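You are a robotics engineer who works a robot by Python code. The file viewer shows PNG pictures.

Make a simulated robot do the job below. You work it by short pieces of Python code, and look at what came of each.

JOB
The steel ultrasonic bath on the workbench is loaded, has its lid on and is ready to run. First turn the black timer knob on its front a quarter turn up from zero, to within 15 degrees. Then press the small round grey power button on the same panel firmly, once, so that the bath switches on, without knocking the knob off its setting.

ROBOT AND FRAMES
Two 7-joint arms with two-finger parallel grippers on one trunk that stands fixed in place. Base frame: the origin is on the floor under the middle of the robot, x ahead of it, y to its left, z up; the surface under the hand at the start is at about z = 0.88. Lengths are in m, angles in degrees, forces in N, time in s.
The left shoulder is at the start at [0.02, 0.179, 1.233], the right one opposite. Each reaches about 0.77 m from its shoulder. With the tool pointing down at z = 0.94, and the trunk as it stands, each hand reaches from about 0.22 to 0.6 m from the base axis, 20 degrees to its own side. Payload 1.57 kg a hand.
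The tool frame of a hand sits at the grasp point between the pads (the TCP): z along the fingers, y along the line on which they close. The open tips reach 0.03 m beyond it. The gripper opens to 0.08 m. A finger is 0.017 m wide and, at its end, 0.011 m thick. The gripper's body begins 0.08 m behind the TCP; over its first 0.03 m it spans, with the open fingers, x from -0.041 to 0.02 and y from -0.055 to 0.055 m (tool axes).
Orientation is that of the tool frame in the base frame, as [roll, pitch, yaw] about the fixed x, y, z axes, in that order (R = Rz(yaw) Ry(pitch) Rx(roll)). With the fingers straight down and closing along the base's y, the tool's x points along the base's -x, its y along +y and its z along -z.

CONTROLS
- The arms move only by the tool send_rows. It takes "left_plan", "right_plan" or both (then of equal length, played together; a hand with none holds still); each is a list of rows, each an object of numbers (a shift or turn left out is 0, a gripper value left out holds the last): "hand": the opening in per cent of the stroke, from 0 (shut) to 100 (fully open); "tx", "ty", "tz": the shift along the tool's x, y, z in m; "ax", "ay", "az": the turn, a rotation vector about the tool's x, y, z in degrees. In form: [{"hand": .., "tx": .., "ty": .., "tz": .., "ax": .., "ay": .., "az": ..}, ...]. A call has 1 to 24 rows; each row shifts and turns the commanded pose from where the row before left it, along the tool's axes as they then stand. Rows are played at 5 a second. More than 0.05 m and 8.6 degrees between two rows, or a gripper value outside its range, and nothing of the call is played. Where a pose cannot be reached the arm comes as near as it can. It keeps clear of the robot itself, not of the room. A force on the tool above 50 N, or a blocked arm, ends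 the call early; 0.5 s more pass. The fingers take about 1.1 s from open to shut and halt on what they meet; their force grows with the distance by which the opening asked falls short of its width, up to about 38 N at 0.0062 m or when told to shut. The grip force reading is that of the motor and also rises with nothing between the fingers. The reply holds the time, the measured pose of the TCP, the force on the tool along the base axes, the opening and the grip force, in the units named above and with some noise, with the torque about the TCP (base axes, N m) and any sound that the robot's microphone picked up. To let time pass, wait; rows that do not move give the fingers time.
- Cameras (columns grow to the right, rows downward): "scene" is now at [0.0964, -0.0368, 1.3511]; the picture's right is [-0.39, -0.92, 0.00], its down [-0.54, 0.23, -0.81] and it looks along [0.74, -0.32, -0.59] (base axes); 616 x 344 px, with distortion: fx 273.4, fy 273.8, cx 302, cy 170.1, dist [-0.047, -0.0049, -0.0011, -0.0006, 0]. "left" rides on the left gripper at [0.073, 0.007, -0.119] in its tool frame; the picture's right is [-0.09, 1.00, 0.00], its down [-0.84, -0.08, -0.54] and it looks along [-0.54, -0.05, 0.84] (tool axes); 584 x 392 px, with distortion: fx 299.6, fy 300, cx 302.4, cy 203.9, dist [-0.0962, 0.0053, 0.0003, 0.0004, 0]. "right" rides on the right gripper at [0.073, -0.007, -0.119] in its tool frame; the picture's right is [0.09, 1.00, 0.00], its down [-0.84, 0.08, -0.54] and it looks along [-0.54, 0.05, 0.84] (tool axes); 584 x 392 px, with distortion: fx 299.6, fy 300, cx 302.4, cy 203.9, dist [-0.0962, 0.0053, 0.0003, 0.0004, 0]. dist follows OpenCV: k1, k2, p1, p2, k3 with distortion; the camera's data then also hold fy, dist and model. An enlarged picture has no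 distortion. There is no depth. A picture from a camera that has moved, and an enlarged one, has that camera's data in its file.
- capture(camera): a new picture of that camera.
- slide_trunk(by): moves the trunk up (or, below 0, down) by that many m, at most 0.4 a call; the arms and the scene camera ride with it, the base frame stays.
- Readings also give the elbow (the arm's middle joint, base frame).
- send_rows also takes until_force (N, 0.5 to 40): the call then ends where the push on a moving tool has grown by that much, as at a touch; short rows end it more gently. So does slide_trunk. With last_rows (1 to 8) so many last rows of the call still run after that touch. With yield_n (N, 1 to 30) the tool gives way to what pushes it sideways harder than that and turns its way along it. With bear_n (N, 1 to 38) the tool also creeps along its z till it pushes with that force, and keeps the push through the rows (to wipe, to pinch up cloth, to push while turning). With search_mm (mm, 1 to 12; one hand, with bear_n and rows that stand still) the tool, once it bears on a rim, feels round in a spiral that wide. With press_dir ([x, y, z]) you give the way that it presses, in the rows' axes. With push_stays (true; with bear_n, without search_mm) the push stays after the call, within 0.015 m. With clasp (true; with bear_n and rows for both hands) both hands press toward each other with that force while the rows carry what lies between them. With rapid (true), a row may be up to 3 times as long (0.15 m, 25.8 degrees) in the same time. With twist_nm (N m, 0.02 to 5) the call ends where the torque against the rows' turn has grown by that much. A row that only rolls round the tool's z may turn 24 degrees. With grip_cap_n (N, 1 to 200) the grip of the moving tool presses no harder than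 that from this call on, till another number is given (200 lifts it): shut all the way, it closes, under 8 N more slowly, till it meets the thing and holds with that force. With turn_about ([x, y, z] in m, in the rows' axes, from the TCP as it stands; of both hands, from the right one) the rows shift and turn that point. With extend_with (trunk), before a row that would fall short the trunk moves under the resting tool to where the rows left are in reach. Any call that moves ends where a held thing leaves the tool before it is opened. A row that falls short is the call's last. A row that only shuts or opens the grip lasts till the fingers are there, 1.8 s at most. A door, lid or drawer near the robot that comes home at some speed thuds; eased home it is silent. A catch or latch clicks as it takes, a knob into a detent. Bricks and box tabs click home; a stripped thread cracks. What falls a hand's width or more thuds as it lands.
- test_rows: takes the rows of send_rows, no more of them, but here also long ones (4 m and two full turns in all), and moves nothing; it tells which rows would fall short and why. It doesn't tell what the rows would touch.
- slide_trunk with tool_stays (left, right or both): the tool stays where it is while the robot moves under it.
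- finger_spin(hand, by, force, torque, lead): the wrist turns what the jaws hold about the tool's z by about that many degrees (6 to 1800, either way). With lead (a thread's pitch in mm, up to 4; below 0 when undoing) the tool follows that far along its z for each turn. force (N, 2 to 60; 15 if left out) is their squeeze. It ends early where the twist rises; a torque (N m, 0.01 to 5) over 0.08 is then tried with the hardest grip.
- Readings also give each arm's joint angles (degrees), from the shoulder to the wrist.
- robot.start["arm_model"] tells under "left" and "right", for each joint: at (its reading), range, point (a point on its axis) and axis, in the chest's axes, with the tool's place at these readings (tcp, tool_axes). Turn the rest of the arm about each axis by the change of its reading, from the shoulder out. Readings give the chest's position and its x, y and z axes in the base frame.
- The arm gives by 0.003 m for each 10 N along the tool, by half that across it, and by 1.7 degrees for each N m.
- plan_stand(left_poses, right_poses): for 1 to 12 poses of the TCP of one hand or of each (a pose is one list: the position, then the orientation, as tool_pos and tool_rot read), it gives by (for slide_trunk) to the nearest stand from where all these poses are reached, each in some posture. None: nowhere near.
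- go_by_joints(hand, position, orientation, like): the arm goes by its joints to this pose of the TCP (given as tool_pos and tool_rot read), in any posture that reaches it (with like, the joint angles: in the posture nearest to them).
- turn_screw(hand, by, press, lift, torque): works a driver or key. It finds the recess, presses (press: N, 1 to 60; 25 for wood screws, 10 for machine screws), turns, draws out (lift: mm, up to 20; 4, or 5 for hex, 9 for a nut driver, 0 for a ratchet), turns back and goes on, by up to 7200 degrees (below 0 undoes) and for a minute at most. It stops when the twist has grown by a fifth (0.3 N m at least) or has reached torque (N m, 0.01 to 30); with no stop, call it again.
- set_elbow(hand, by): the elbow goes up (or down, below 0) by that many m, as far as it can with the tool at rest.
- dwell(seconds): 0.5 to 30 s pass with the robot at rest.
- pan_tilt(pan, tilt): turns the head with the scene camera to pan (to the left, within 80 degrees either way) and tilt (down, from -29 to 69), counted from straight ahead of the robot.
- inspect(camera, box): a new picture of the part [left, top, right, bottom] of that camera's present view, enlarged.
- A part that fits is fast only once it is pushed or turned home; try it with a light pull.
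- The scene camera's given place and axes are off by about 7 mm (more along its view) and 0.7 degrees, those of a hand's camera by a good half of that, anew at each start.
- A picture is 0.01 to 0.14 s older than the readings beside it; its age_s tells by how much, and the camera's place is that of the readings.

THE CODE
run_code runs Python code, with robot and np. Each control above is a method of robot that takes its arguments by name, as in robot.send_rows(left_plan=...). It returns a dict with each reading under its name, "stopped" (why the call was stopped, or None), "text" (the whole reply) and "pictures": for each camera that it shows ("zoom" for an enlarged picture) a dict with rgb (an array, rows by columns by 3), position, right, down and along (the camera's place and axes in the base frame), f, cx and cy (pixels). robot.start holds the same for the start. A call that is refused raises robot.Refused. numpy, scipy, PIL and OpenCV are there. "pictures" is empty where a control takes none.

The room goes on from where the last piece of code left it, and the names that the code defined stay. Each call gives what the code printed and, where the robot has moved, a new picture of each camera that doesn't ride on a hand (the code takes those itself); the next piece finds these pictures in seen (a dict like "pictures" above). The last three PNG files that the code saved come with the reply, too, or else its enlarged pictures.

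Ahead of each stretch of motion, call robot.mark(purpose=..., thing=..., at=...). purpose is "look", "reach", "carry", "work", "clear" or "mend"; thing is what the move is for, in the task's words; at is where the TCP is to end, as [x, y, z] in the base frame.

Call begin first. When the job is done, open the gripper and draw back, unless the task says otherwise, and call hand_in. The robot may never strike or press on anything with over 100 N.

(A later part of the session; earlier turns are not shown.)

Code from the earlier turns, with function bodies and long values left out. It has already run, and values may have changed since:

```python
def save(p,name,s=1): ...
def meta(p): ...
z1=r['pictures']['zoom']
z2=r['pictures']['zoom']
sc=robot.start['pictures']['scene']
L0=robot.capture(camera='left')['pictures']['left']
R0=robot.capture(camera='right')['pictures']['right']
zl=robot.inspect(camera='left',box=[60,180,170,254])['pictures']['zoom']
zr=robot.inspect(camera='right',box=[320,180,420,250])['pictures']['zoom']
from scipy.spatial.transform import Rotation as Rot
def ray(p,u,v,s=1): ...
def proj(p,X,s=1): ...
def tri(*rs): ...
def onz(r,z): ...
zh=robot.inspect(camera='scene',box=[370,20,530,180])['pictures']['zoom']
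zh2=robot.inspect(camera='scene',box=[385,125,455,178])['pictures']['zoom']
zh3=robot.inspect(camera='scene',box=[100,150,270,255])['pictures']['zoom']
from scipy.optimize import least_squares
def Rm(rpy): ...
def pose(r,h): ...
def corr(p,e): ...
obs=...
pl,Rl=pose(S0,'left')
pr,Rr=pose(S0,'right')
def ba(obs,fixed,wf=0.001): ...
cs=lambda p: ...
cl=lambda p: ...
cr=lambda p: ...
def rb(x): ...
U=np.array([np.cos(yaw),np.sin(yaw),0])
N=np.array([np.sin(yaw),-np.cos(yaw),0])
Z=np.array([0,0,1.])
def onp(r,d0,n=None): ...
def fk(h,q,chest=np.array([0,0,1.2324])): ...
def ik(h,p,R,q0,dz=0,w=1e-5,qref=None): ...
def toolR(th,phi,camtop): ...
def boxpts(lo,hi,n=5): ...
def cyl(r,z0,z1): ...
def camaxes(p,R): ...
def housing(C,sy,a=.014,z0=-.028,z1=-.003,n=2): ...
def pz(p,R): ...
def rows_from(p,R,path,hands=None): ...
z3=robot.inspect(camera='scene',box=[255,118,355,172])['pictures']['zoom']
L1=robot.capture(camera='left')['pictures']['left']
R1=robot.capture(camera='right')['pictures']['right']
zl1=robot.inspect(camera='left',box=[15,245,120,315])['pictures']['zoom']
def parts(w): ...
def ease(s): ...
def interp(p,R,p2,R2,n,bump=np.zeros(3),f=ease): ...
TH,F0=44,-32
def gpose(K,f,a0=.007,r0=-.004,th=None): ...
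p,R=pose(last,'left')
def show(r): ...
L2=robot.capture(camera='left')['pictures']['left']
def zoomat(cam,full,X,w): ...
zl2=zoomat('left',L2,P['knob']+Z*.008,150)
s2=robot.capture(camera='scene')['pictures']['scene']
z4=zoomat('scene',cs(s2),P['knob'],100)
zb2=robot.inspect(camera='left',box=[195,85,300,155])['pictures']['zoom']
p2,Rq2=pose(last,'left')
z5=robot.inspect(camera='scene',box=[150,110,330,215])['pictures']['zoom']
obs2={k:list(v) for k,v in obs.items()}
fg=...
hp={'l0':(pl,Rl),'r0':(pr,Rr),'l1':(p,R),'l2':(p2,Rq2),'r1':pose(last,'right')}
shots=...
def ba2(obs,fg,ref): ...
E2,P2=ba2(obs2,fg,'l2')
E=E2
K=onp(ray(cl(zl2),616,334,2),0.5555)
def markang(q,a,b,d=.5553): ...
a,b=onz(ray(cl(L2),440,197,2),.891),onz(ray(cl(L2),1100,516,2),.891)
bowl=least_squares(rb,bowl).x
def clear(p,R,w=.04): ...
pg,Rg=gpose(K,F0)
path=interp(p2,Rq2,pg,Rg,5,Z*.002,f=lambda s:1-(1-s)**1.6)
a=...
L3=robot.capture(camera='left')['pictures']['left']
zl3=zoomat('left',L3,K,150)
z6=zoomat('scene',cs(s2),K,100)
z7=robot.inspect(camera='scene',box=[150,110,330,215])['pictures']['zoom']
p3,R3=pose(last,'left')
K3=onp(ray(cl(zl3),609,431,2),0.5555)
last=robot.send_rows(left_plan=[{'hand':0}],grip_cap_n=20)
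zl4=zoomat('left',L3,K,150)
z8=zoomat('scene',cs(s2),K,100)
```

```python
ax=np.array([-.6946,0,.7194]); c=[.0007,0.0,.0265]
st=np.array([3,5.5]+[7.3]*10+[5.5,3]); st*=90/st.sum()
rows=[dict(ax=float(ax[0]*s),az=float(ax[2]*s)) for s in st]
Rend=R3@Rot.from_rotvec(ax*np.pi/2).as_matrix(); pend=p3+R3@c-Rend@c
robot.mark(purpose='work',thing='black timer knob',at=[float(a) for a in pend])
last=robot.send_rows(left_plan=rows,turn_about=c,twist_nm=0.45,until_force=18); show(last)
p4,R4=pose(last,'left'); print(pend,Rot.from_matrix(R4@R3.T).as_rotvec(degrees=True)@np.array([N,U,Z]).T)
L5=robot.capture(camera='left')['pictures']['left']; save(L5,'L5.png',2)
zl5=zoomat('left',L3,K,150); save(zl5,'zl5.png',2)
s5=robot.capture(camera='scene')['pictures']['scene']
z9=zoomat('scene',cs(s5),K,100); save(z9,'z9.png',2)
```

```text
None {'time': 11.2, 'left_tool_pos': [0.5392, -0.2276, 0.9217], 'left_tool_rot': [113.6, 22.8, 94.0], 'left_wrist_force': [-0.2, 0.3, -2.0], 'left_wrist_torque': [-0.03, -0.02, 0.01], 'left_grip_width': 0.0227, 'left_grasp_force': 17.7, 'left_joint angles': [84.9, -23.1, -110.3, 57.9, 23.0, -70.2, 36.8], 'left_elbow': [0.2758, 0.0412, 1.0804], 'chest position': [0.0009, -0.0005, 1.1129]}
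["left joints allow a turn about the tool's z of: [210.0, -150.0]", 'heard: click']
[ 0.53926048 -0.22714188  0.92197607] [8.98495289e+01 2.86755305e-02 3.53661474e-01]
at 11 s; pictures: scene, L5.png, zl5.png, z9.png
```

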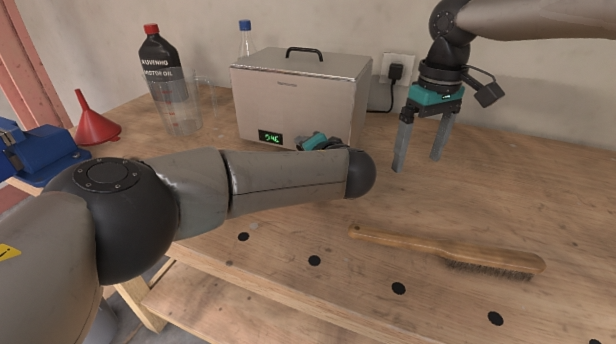

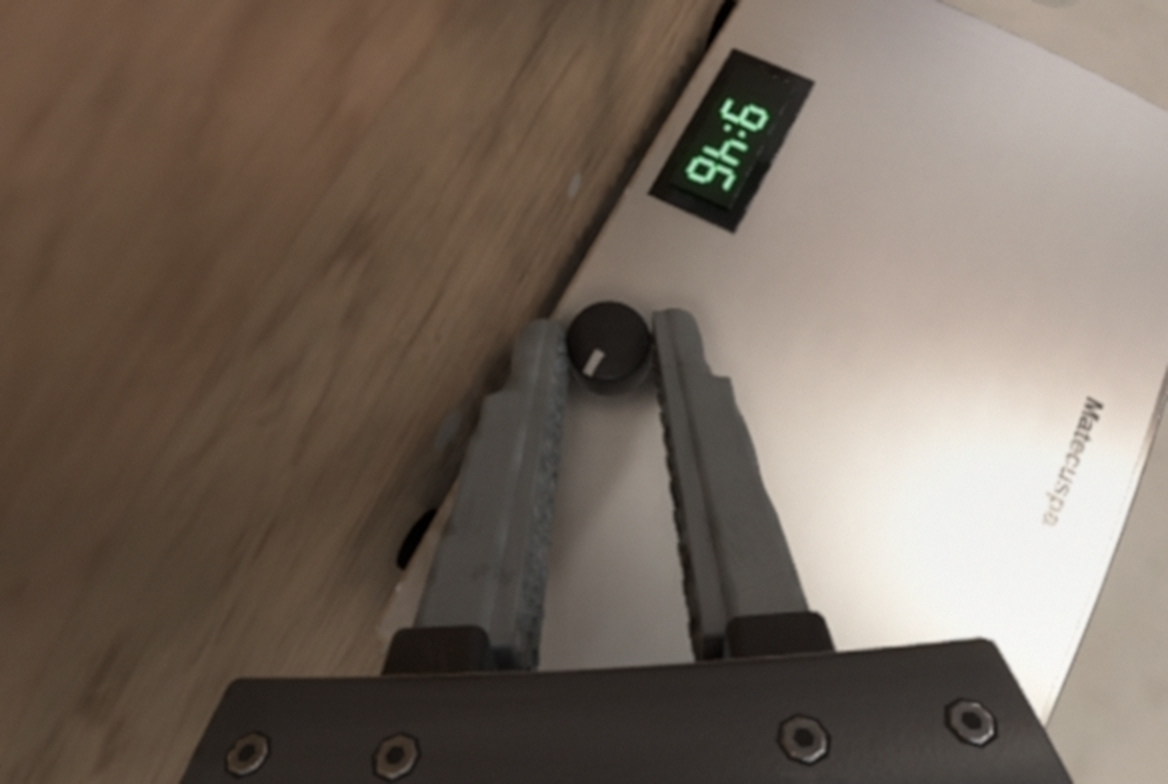

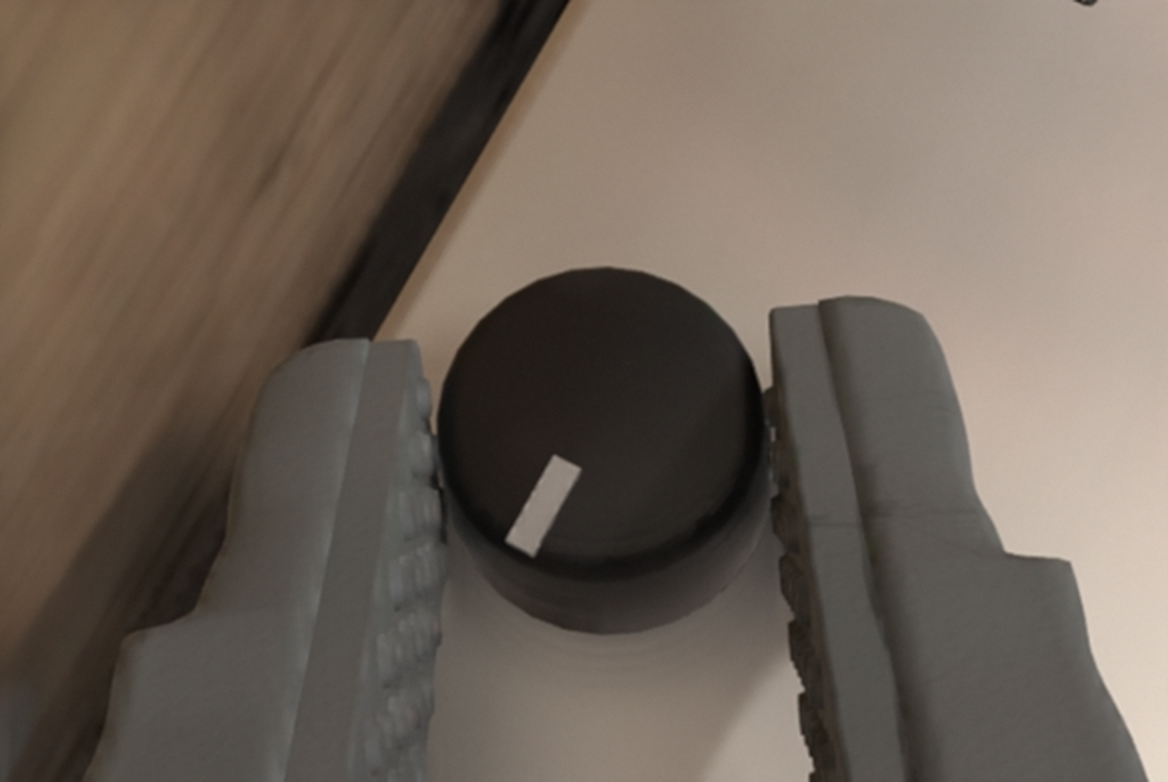

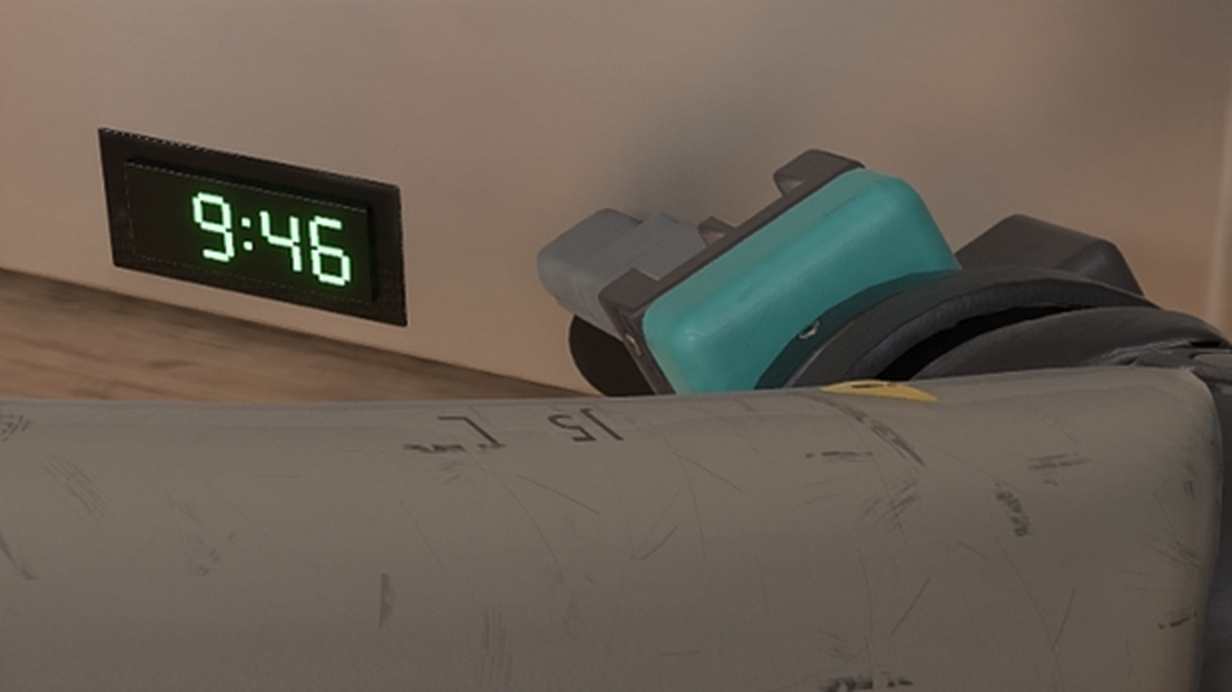

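```python
print('mark',markang(cl(zl5),(568,462),(520,549)))
B=onp(ray(cl(zb2),531,486,2),0.568)+U*.0005; print(B)
edge=np.array([-.008,0,.03]); Rb=toolR(35,10,False)
e0=p4+R4@edge
ep=[(e0-N*.007,R4),(e0-N*.019,R4)]+interp(e0-N*.019,R4,B-N*.012,Rb,8,-N*.008+Z*.002,f=lambda s:.5*ease(s)+.5*s)
path=[(a-Bq@edge,Bq) for a,Bq in ep]
for a,Bq in path: print(clear(a,Bq,.031))
rows=[{'hand':38}]+rows_from(p4,R4,path,[None,None,None,28,14,0,None,None,None,None])
t=robot.test_rows(left_plan=rows)['text']; print(t); assert 'every row' in t
print(max(np.linalg.norm([w['ax'],w['ay'],w['az']]) for w in rows[1:]))
robot.mark(purpose='clear',thing='black timer knob',at=[float(a) for a in path[1][0]])
last=robot.send_rows(left_plan=rows[:3]); show(last)
assert last['stopped'] is None and last['left_grip_width']>.027
robot.mark(purpose='reach',thing='grey power button',at=[float(a) for a in path[-1][0]])
last=robot.send_rows(left_plan=rows[3:]); show(last); print(pz(*path[-1]))
L6=robot.capture(camera='left')['pictures']['left']; save(L6,'L6.png',2)
zl6=zoomat('left',L6,B,110); save(zl6,'zl6.png',2)
s6=robot.capture(camera='scene')['pictures']['scene']
z10=zoomat('scene',cs(s6),K,100); save(z10,'z10.png',2); print(proj(cl(zl6),B,2))
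```

```text
mark 89.68933648863565
[ 0.52571256 -0.27756074  0.90524066]
{'fing': (6, 97, np.float64(8.7)), 'body': (25, 100, np.float64(65.1)), 'cam': (47, 66, np.float64(154.0))}
{'fing': (6, 89, np.float64(20.7)), 'body': (25, 96, np.float64(77.1)), 'cam': (47, 67, np.float64(166.0))}
{'fing': (6, 89, np.float64(22.6)), 'body': (29, 96, np.float64(80.2)), 'cam': (47, 67, np.float64(169.0))}
{'fing': (6, 89, np.float64(24.5)), 'body': (34, 94, np.float64(83.9)), 'cam': (47, 69, np.float64(172.4))}
{'fing': (6, 89, np.float64(25.6)), 'body': (40, 91, np.float64(87.3)), 'cam': (45, 70, np.float64(175.4))}
{'fing': (7, 91, np.float64(25.5)), 'body': (46, 87, np.float64(89.6)), 'cam': (43, 71, np.float64(177.0))}
{'fing': (7, 93, np.float64(23.9)), 'body': (50, 84, np.float64(90.4)), 'cam': (40, 73, np.float64(177.1))}
{'fing': (8, 95, np.float64(21.2)), 'body': (54, 80, np.float64(89.8)), 'cam': (37, 75, np.float64(175.7))}
{'fing': (8, 96, np.float64(18.0)), 'body': (56, 78, np.float64(88.3)), 'cam': (33, 78, np.float64(173.4))}
{'fing': (8, 96, np.float64(15.2)), 'body': (57, 77, np.float64(86.7)), 'cam': (30, 80, np.float64(171.2))}
every row is in reach
7.473172253212916
None {'time': 12.4, 'left_tool_pos': [0.5243, -0.2147, 0.9212], 'left_tool_rot': [113.5, 22.8, 93.9], 'left_wrist_force': [-0.6, 0.2, 0.0], 'left_wrist_torque': [-0.02, -0.03, 0.0], 'left_grip_width': 0.0309, 'left_grasp_force': 0.1, 'left_joint angles': [86.0, -19.2, -110.1, 67.0, 21.9, -74.7, 39.3], 'left_elbow': [0.2833, 0.0546, 1.0849], 'chest position': [0.0008, -0.0002, 1.113]}
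["left joints allow a turn about the tool's z of: [220.0, -150.0]"]
None {'time': 14.5, 'left_tool_pos': [0.4947, -0.2498, 0.9164], 'left_tool_rot': [162.7, 53.6, 120.7], 'left_wrist_force': [0.2, 0.1, 0.2], 'left_wrist_torque': [0.05, 0.02, -0.01], 'left_grip_width': 0.0, 'left_grasp_force': 12.4, 'left_joint angles': [78.5, -5.9, -91.6, 77.4, 31.3, -52.8, 51.2], 'left_elbow': [0.3016, 0.1217, 1.0557], 'chest position': [0.0008, -0.0012, 1.1116]}
["left joints allow a turn about the tool's z of: [140.0, -120.0]"]
[0.4952976097754204, -0.24976217638088405, 0.9157328763773482, 162.91169708688338, 53.77546044860721, 121.07191181276279]
[603.45173373 430.84635731]
at 14 s; pictures: scene, L6.png, zl6.png, z10.png
```

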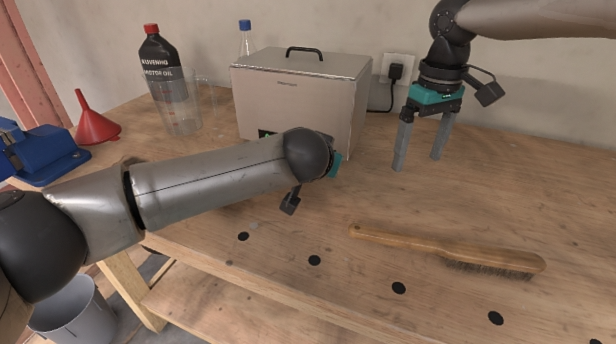

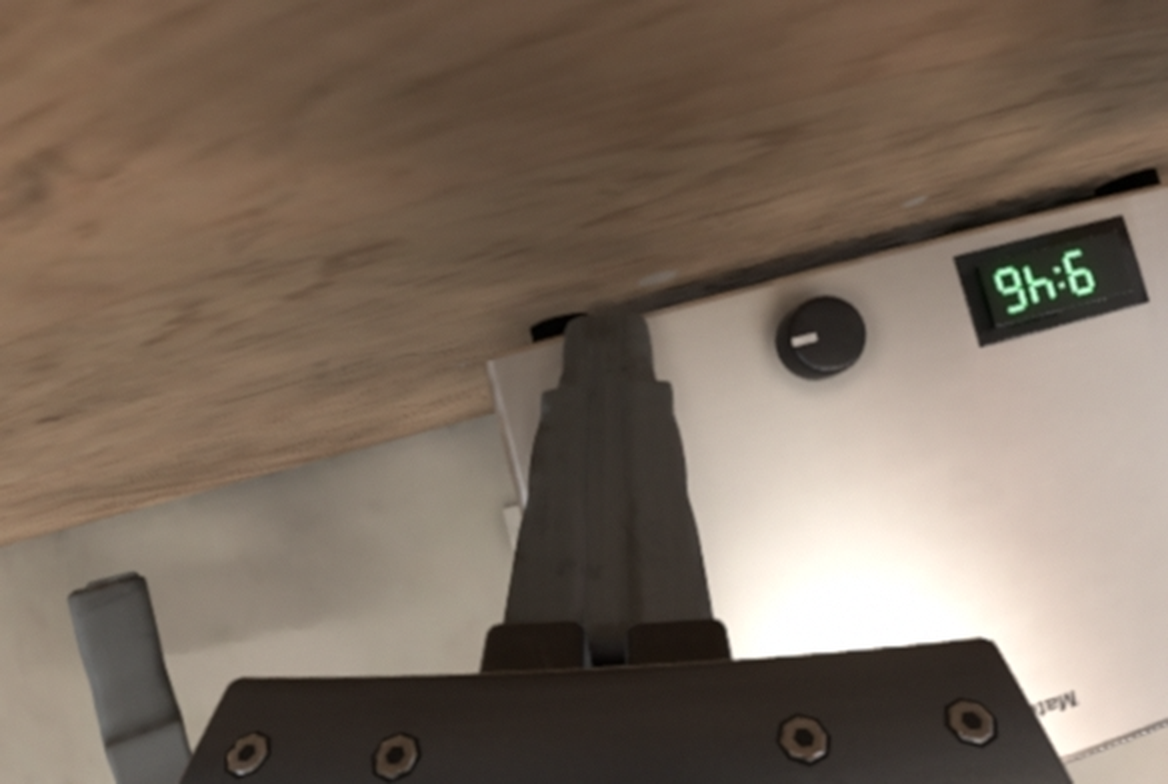

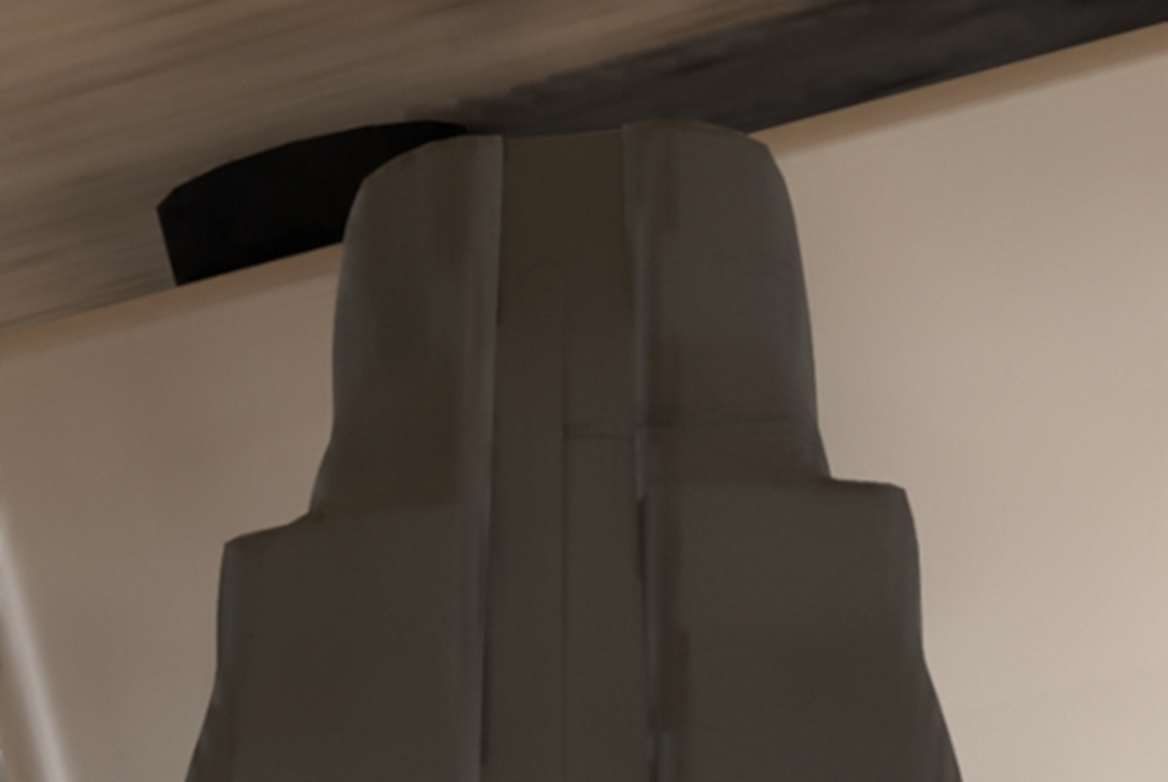

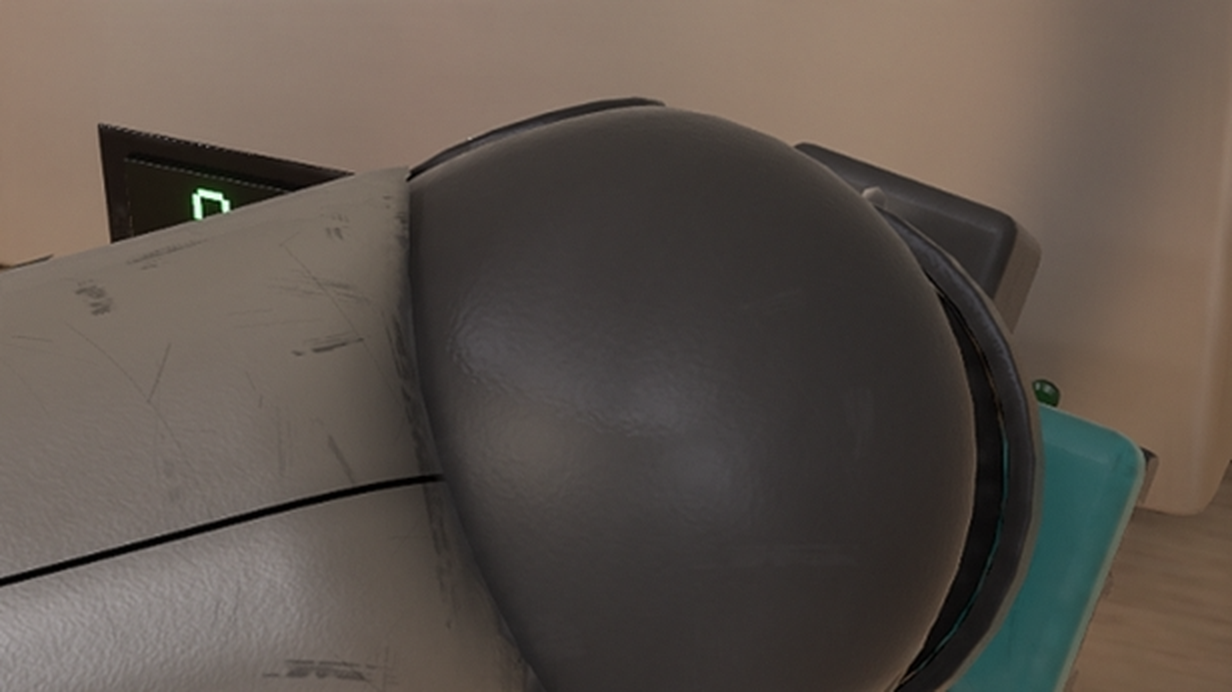

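```python
p6,R6=pose(last,'left')
zk=zoomat('left',L6,K,100); save(zk,'zk.png',2); print(proj(cl(zk),K3,2),proj(cl(L6),K3,2))
print('edge minus button (N,U,Z)',(p6+R6@edge-B)@np.array([N,U,Z]).T)
R6p=robot.capture(camera='right')['pictures']['right']
zr6=zoomat('right',R6p,B,100); save(zr6,'zr6.png',2)
```

```text
[620.49142984 431.93986544] [829.24405359 333.38707453]
edge minus button (N,U,Z) [-0.0124151  -0.00052157  0.0006013 ]
at 14 s; pictures: zk.png, zr6.png
```

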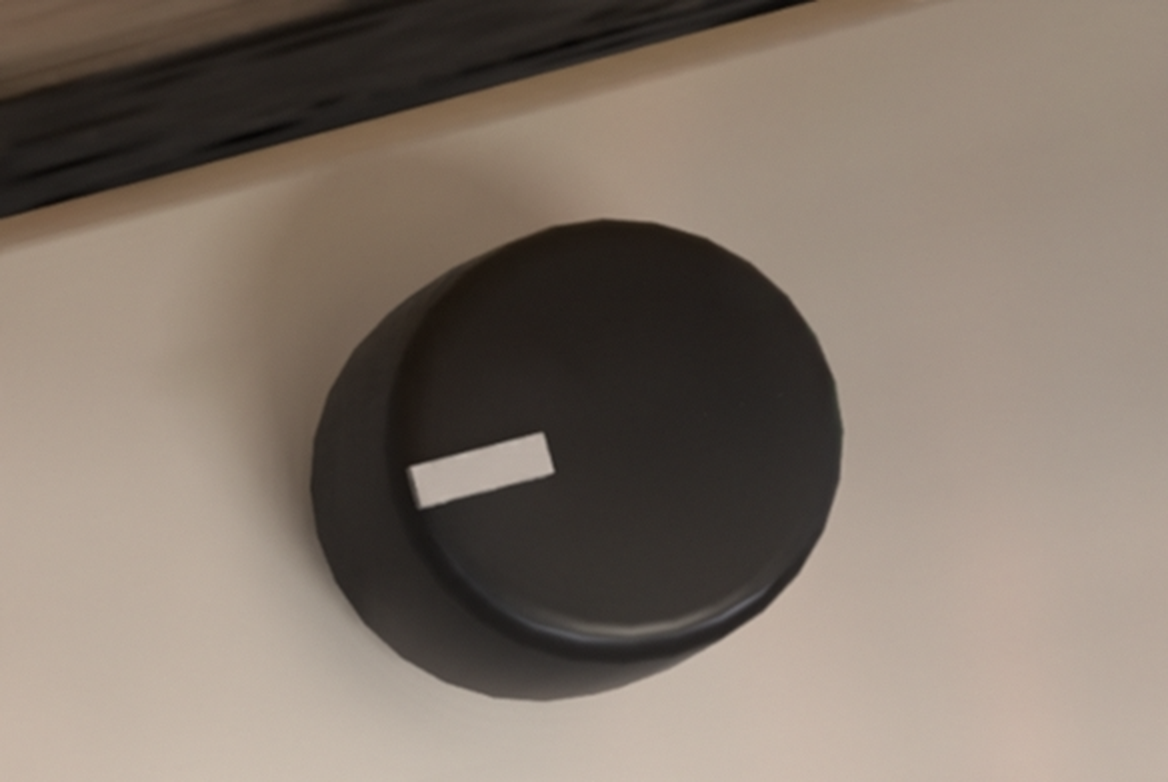

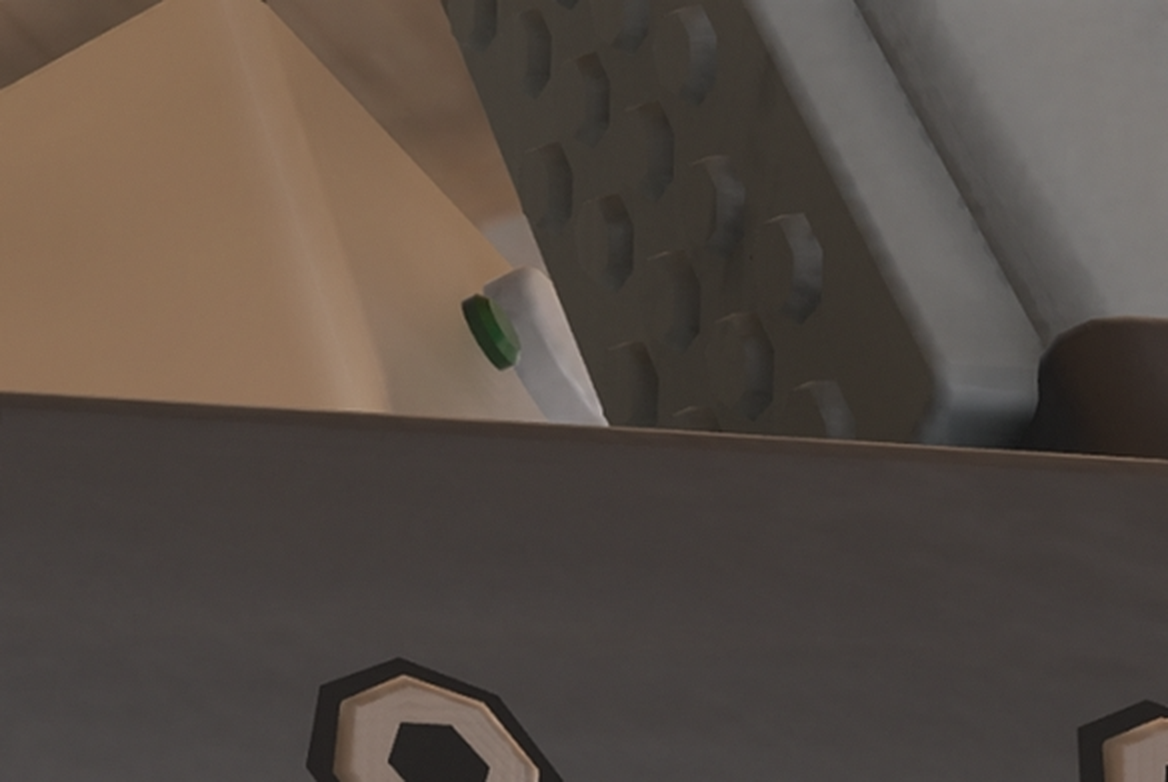

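```python
d=R6.T@N
rows=[dict(tx=float(d[0]*s),ty=float(d[1]*s),tz=float(d[2]*s)) for s in [.004,.004,.003]+[.001]*11]
robot.mark(purpose='work',thing='grey power button',at=[float(a) for a in p6+N*.015])
last=robot.send_rows(left_plan=rows,until_force=12); show(last)
p7,R7=pose(last,'left'); print((p7+R7@edge-B)@np.array([N,U,Z]).T, np.array(last['left_wrist_force'])@N)
zr7=zoomat('right',R6p,B,100); save(zr7,'zr7.png',2)
L7=robot.capture(camera='left')['pictures']['left']; save(L7,'L7.png',2)
```

```text
stopped in row 14 (left hand): the force on the tool changed by as much as was asked; the commanded pose now lies on the row's line, as far along as the tool got {'time': 17.7, 'left_tool_pos': [0.5046, -0.2604, 0.916], 'left_tool_rot': [162.8, 53.2, 121.1], 'left_wrist_force': [-2.0, 3.3, 0.5], 'left_wrist_torque': [0.02, 0.04, 0.03], 'left_grip_width': 0.0, 'left_grasp_force': 12.7, 'left_joint angles': [78.6, -9.1, -91.1, 71.0, 33.3, -50.9, 48.4], 'left_elbow': [0.2973, 0.1055, 1.0546], 'chest position': [0.0006, -0.0008, 1.1116]}
["left joints allow a turn about the tool's z of: [270.0, -110.0]", 'heard: click', "stopped in row 14 (left hand): the force on the tool changed by as much as was asked; the commanded pose now lies on the row's line, as far along as the tool got"]
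[ 1.99531815e-03 -8.46779589e-04 -1.83650062e-06] -3.7476659402887016
at 18 s; pictures: scene, zr7.png, L7.png
```

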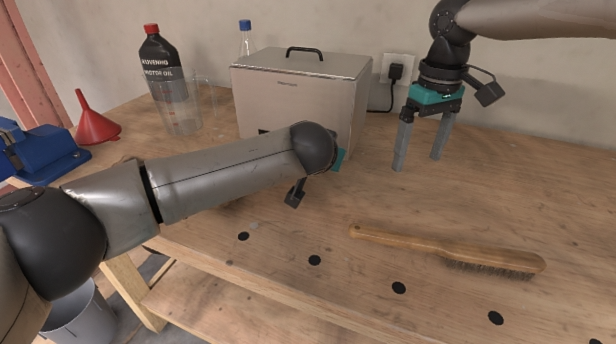

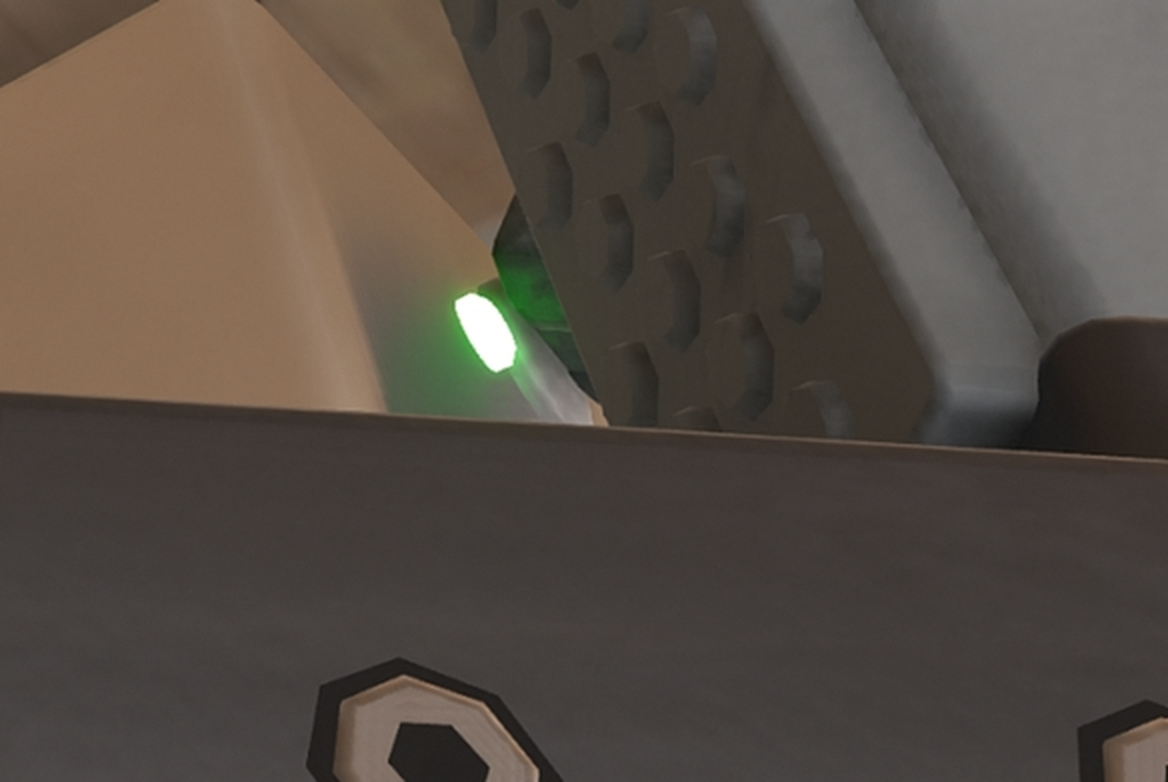

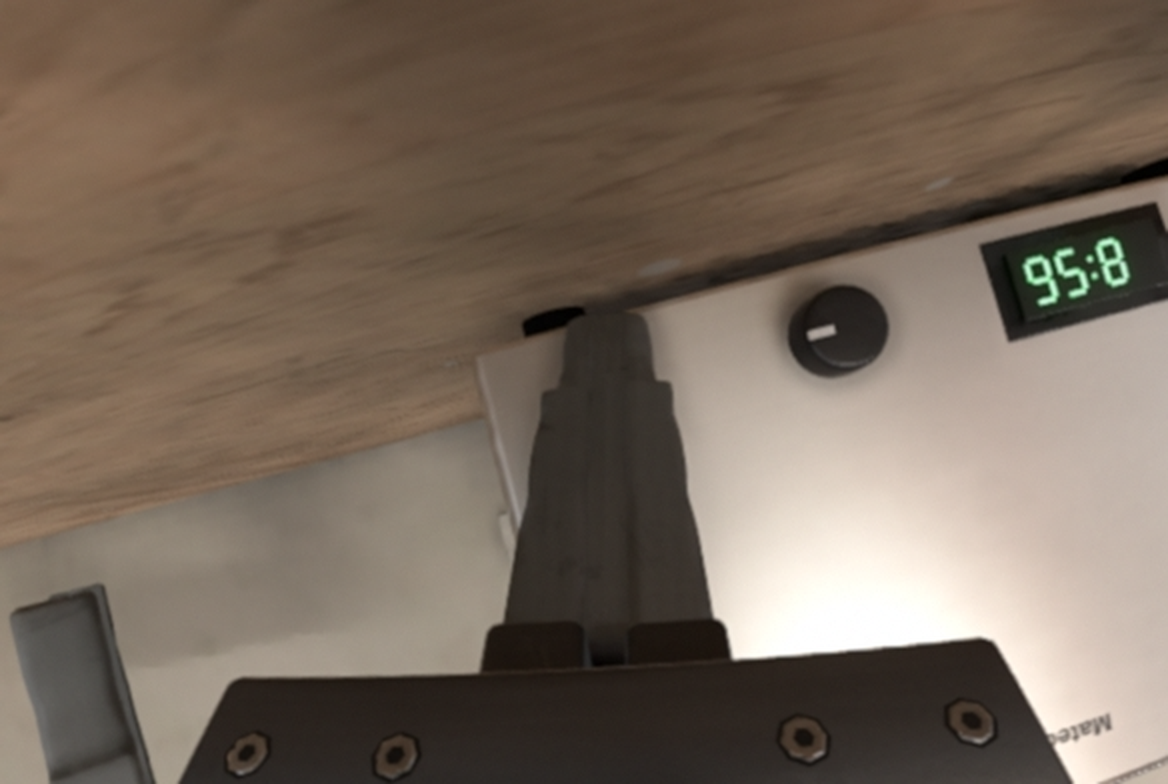

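```python
path=[(p7-N*a+Z*b,R7) for a,b in [(.008,0),(.022,.002),(.042,.012),(.063,.028),(.082,.046),(.096,.062),(.104,.072),(.107,.076)]]
for a,Bq in path: print(clear(a,Bq,.08))
rows=rows_from(p7,R7,path,[None,None,20,45,70,100,None,None])
t=robot.test_rows(left_plan=rows)['text']; print(t); assert 'every row' in t
robot.mark(purpose='clear',thing='grey power button',at=[float(a) for a in path[-1][0]])
last=robot.send_rows(left_plan=rows); show(last)
L8=robot.capture(camera='left')['pictures']['left']; save(L8,'L8.png',2)
zl8=zoomat('left',L8,K,260); save(zl8,'zl8.png',2)
zk8=zoomat('left',L8,K,100); save(zk8,'zk8.png',2)
```

```text
{'fing': (4, 82, np.float64(9.2)), 'body': (58, 81, np.float64(79.8)), 'cam': (32, 81, np.float64(164.7))}
{'fing': (6, 77, np.float64(23.2)), 'body': (60, 77, np.float64(93.8)), 'cam': (34, 82, np.float64(178.7))}
{'fing': (16, 73, np.float64(43.2)), 'body': (70, 78, np.float64(113.8)), 'cam': (44, 87, np.float64(198.7))}
{'fing': (32, 72, np.float64(64.2)), 'body': (86, 87, np.float64(134.8)), 'cam': (60, 96, np.float64(219.7))}
{'fing': (50, 73, np.float64(83.2)), 'body': (104, 101, np.float64(153.8)), 'cam': (78, 109, np.float64(238.7))}
{'fing': (66, 77, np.float64(97.2)), 'body': (120, 115, np.float64(167.8)), 'cam': (94, 123, np.float64(252.7))}
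{'fing': (76, 80, np.float64(105.2)), 'body': (130, 125, np.float64(175.8)), 'cam': (104, 131, np.float64(260.7))}
{'fing': (80, 82, np.float64(108.2)), 'body': (134, 128, np.float64(178.8)), 'cam': (108, 135, np.float64(263.7))}
every row is in reach
None {'time': 19.5, 'left_tool_pos': [0.4299, -0.1834, 0.9924], 'left_tool_rot': [162.8, 53.6, 120.9], 'left_wrist_force': [0.4, 0.3, -0.8], 'left_wrist_torque': [0.0, 0.0, -0.03], 'left_grip_width': 0.0801, 'left_grasp_force': 0.1, 'left_joint angles': [85.0, 7.8, -85.4, 108.0, 36.0, -70.4, 56.5], 'left_elbow': [0.3109, 0.1857, 1.0898], 'chest position': [-0.0013, -0.0002, 1.1118]}
["left joints allow a turn about the tool's z of: [230.0, -160.0]"]
at 20 s; pictures: scene, L8.png, zl8.png, zk8.png
```

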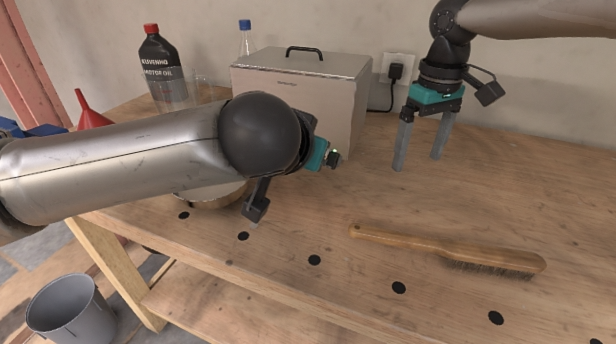

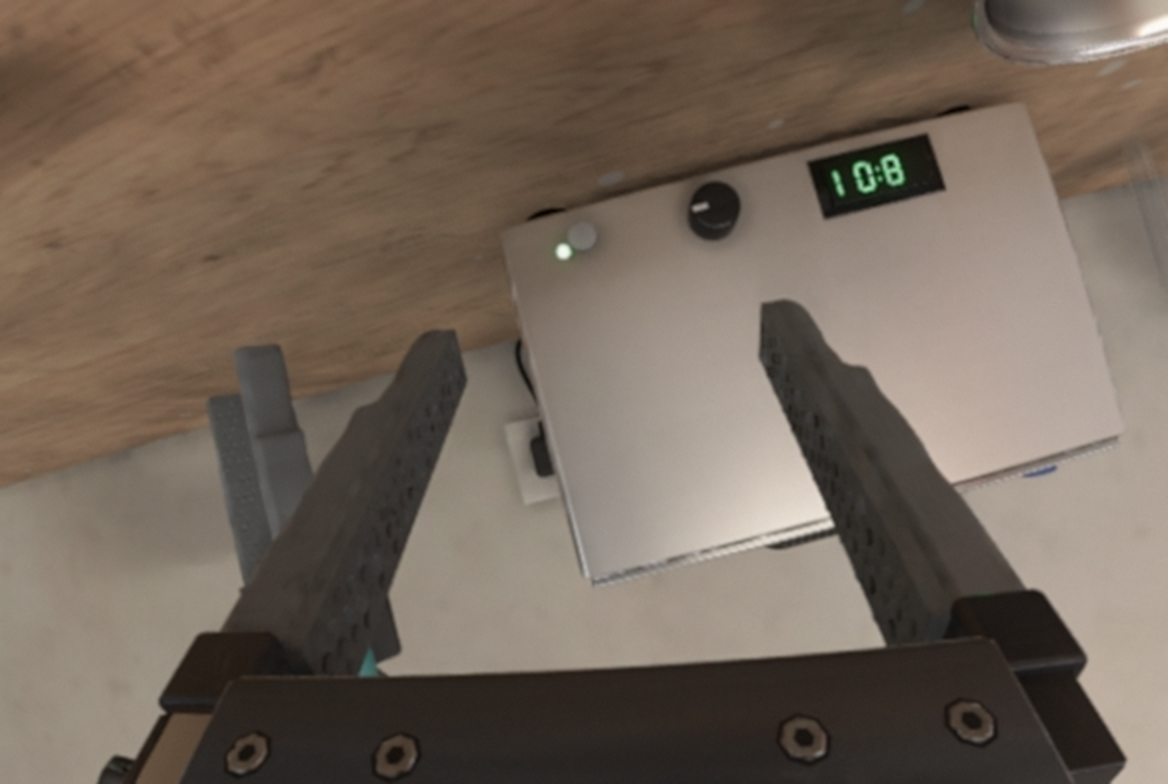

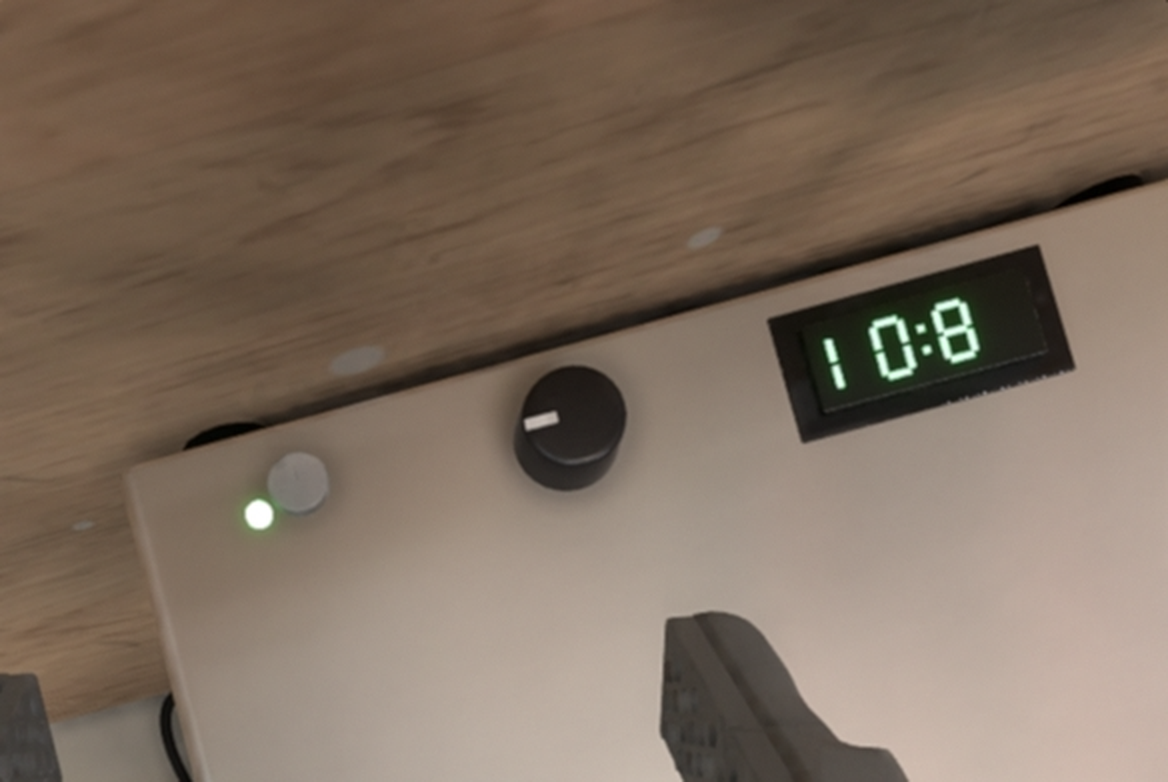

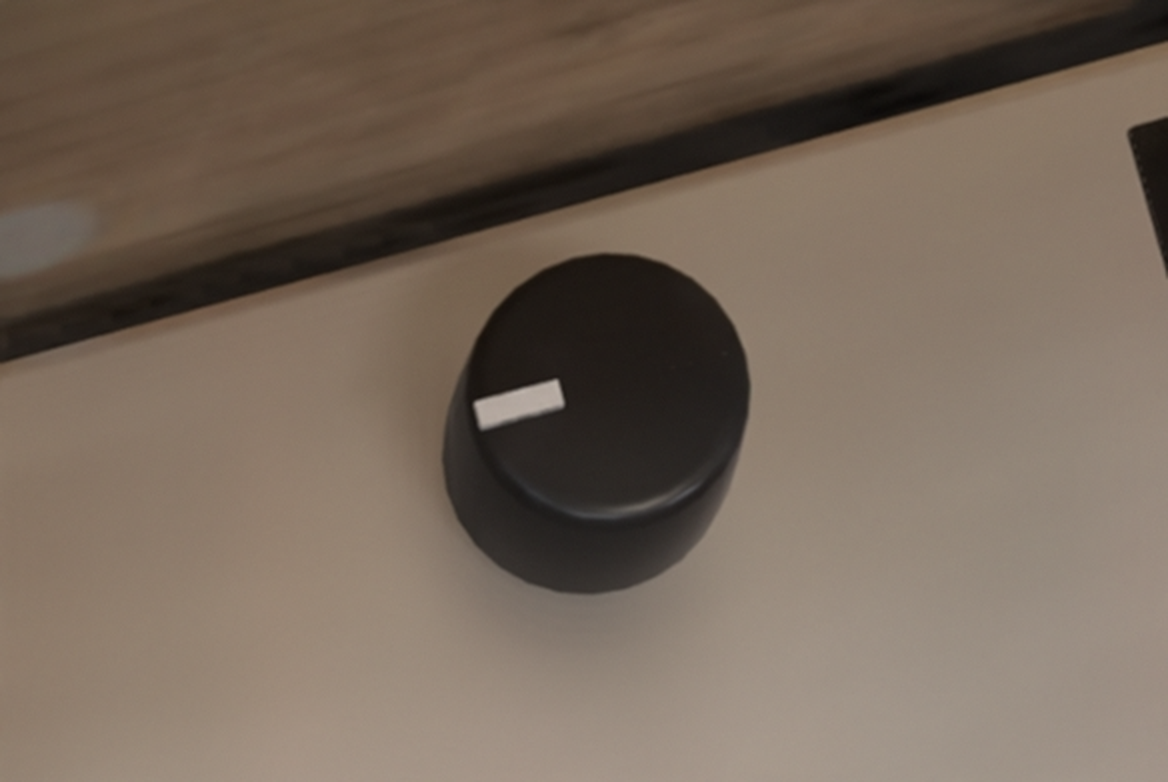

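Request:
hand_in()

```text
Handed in.
```

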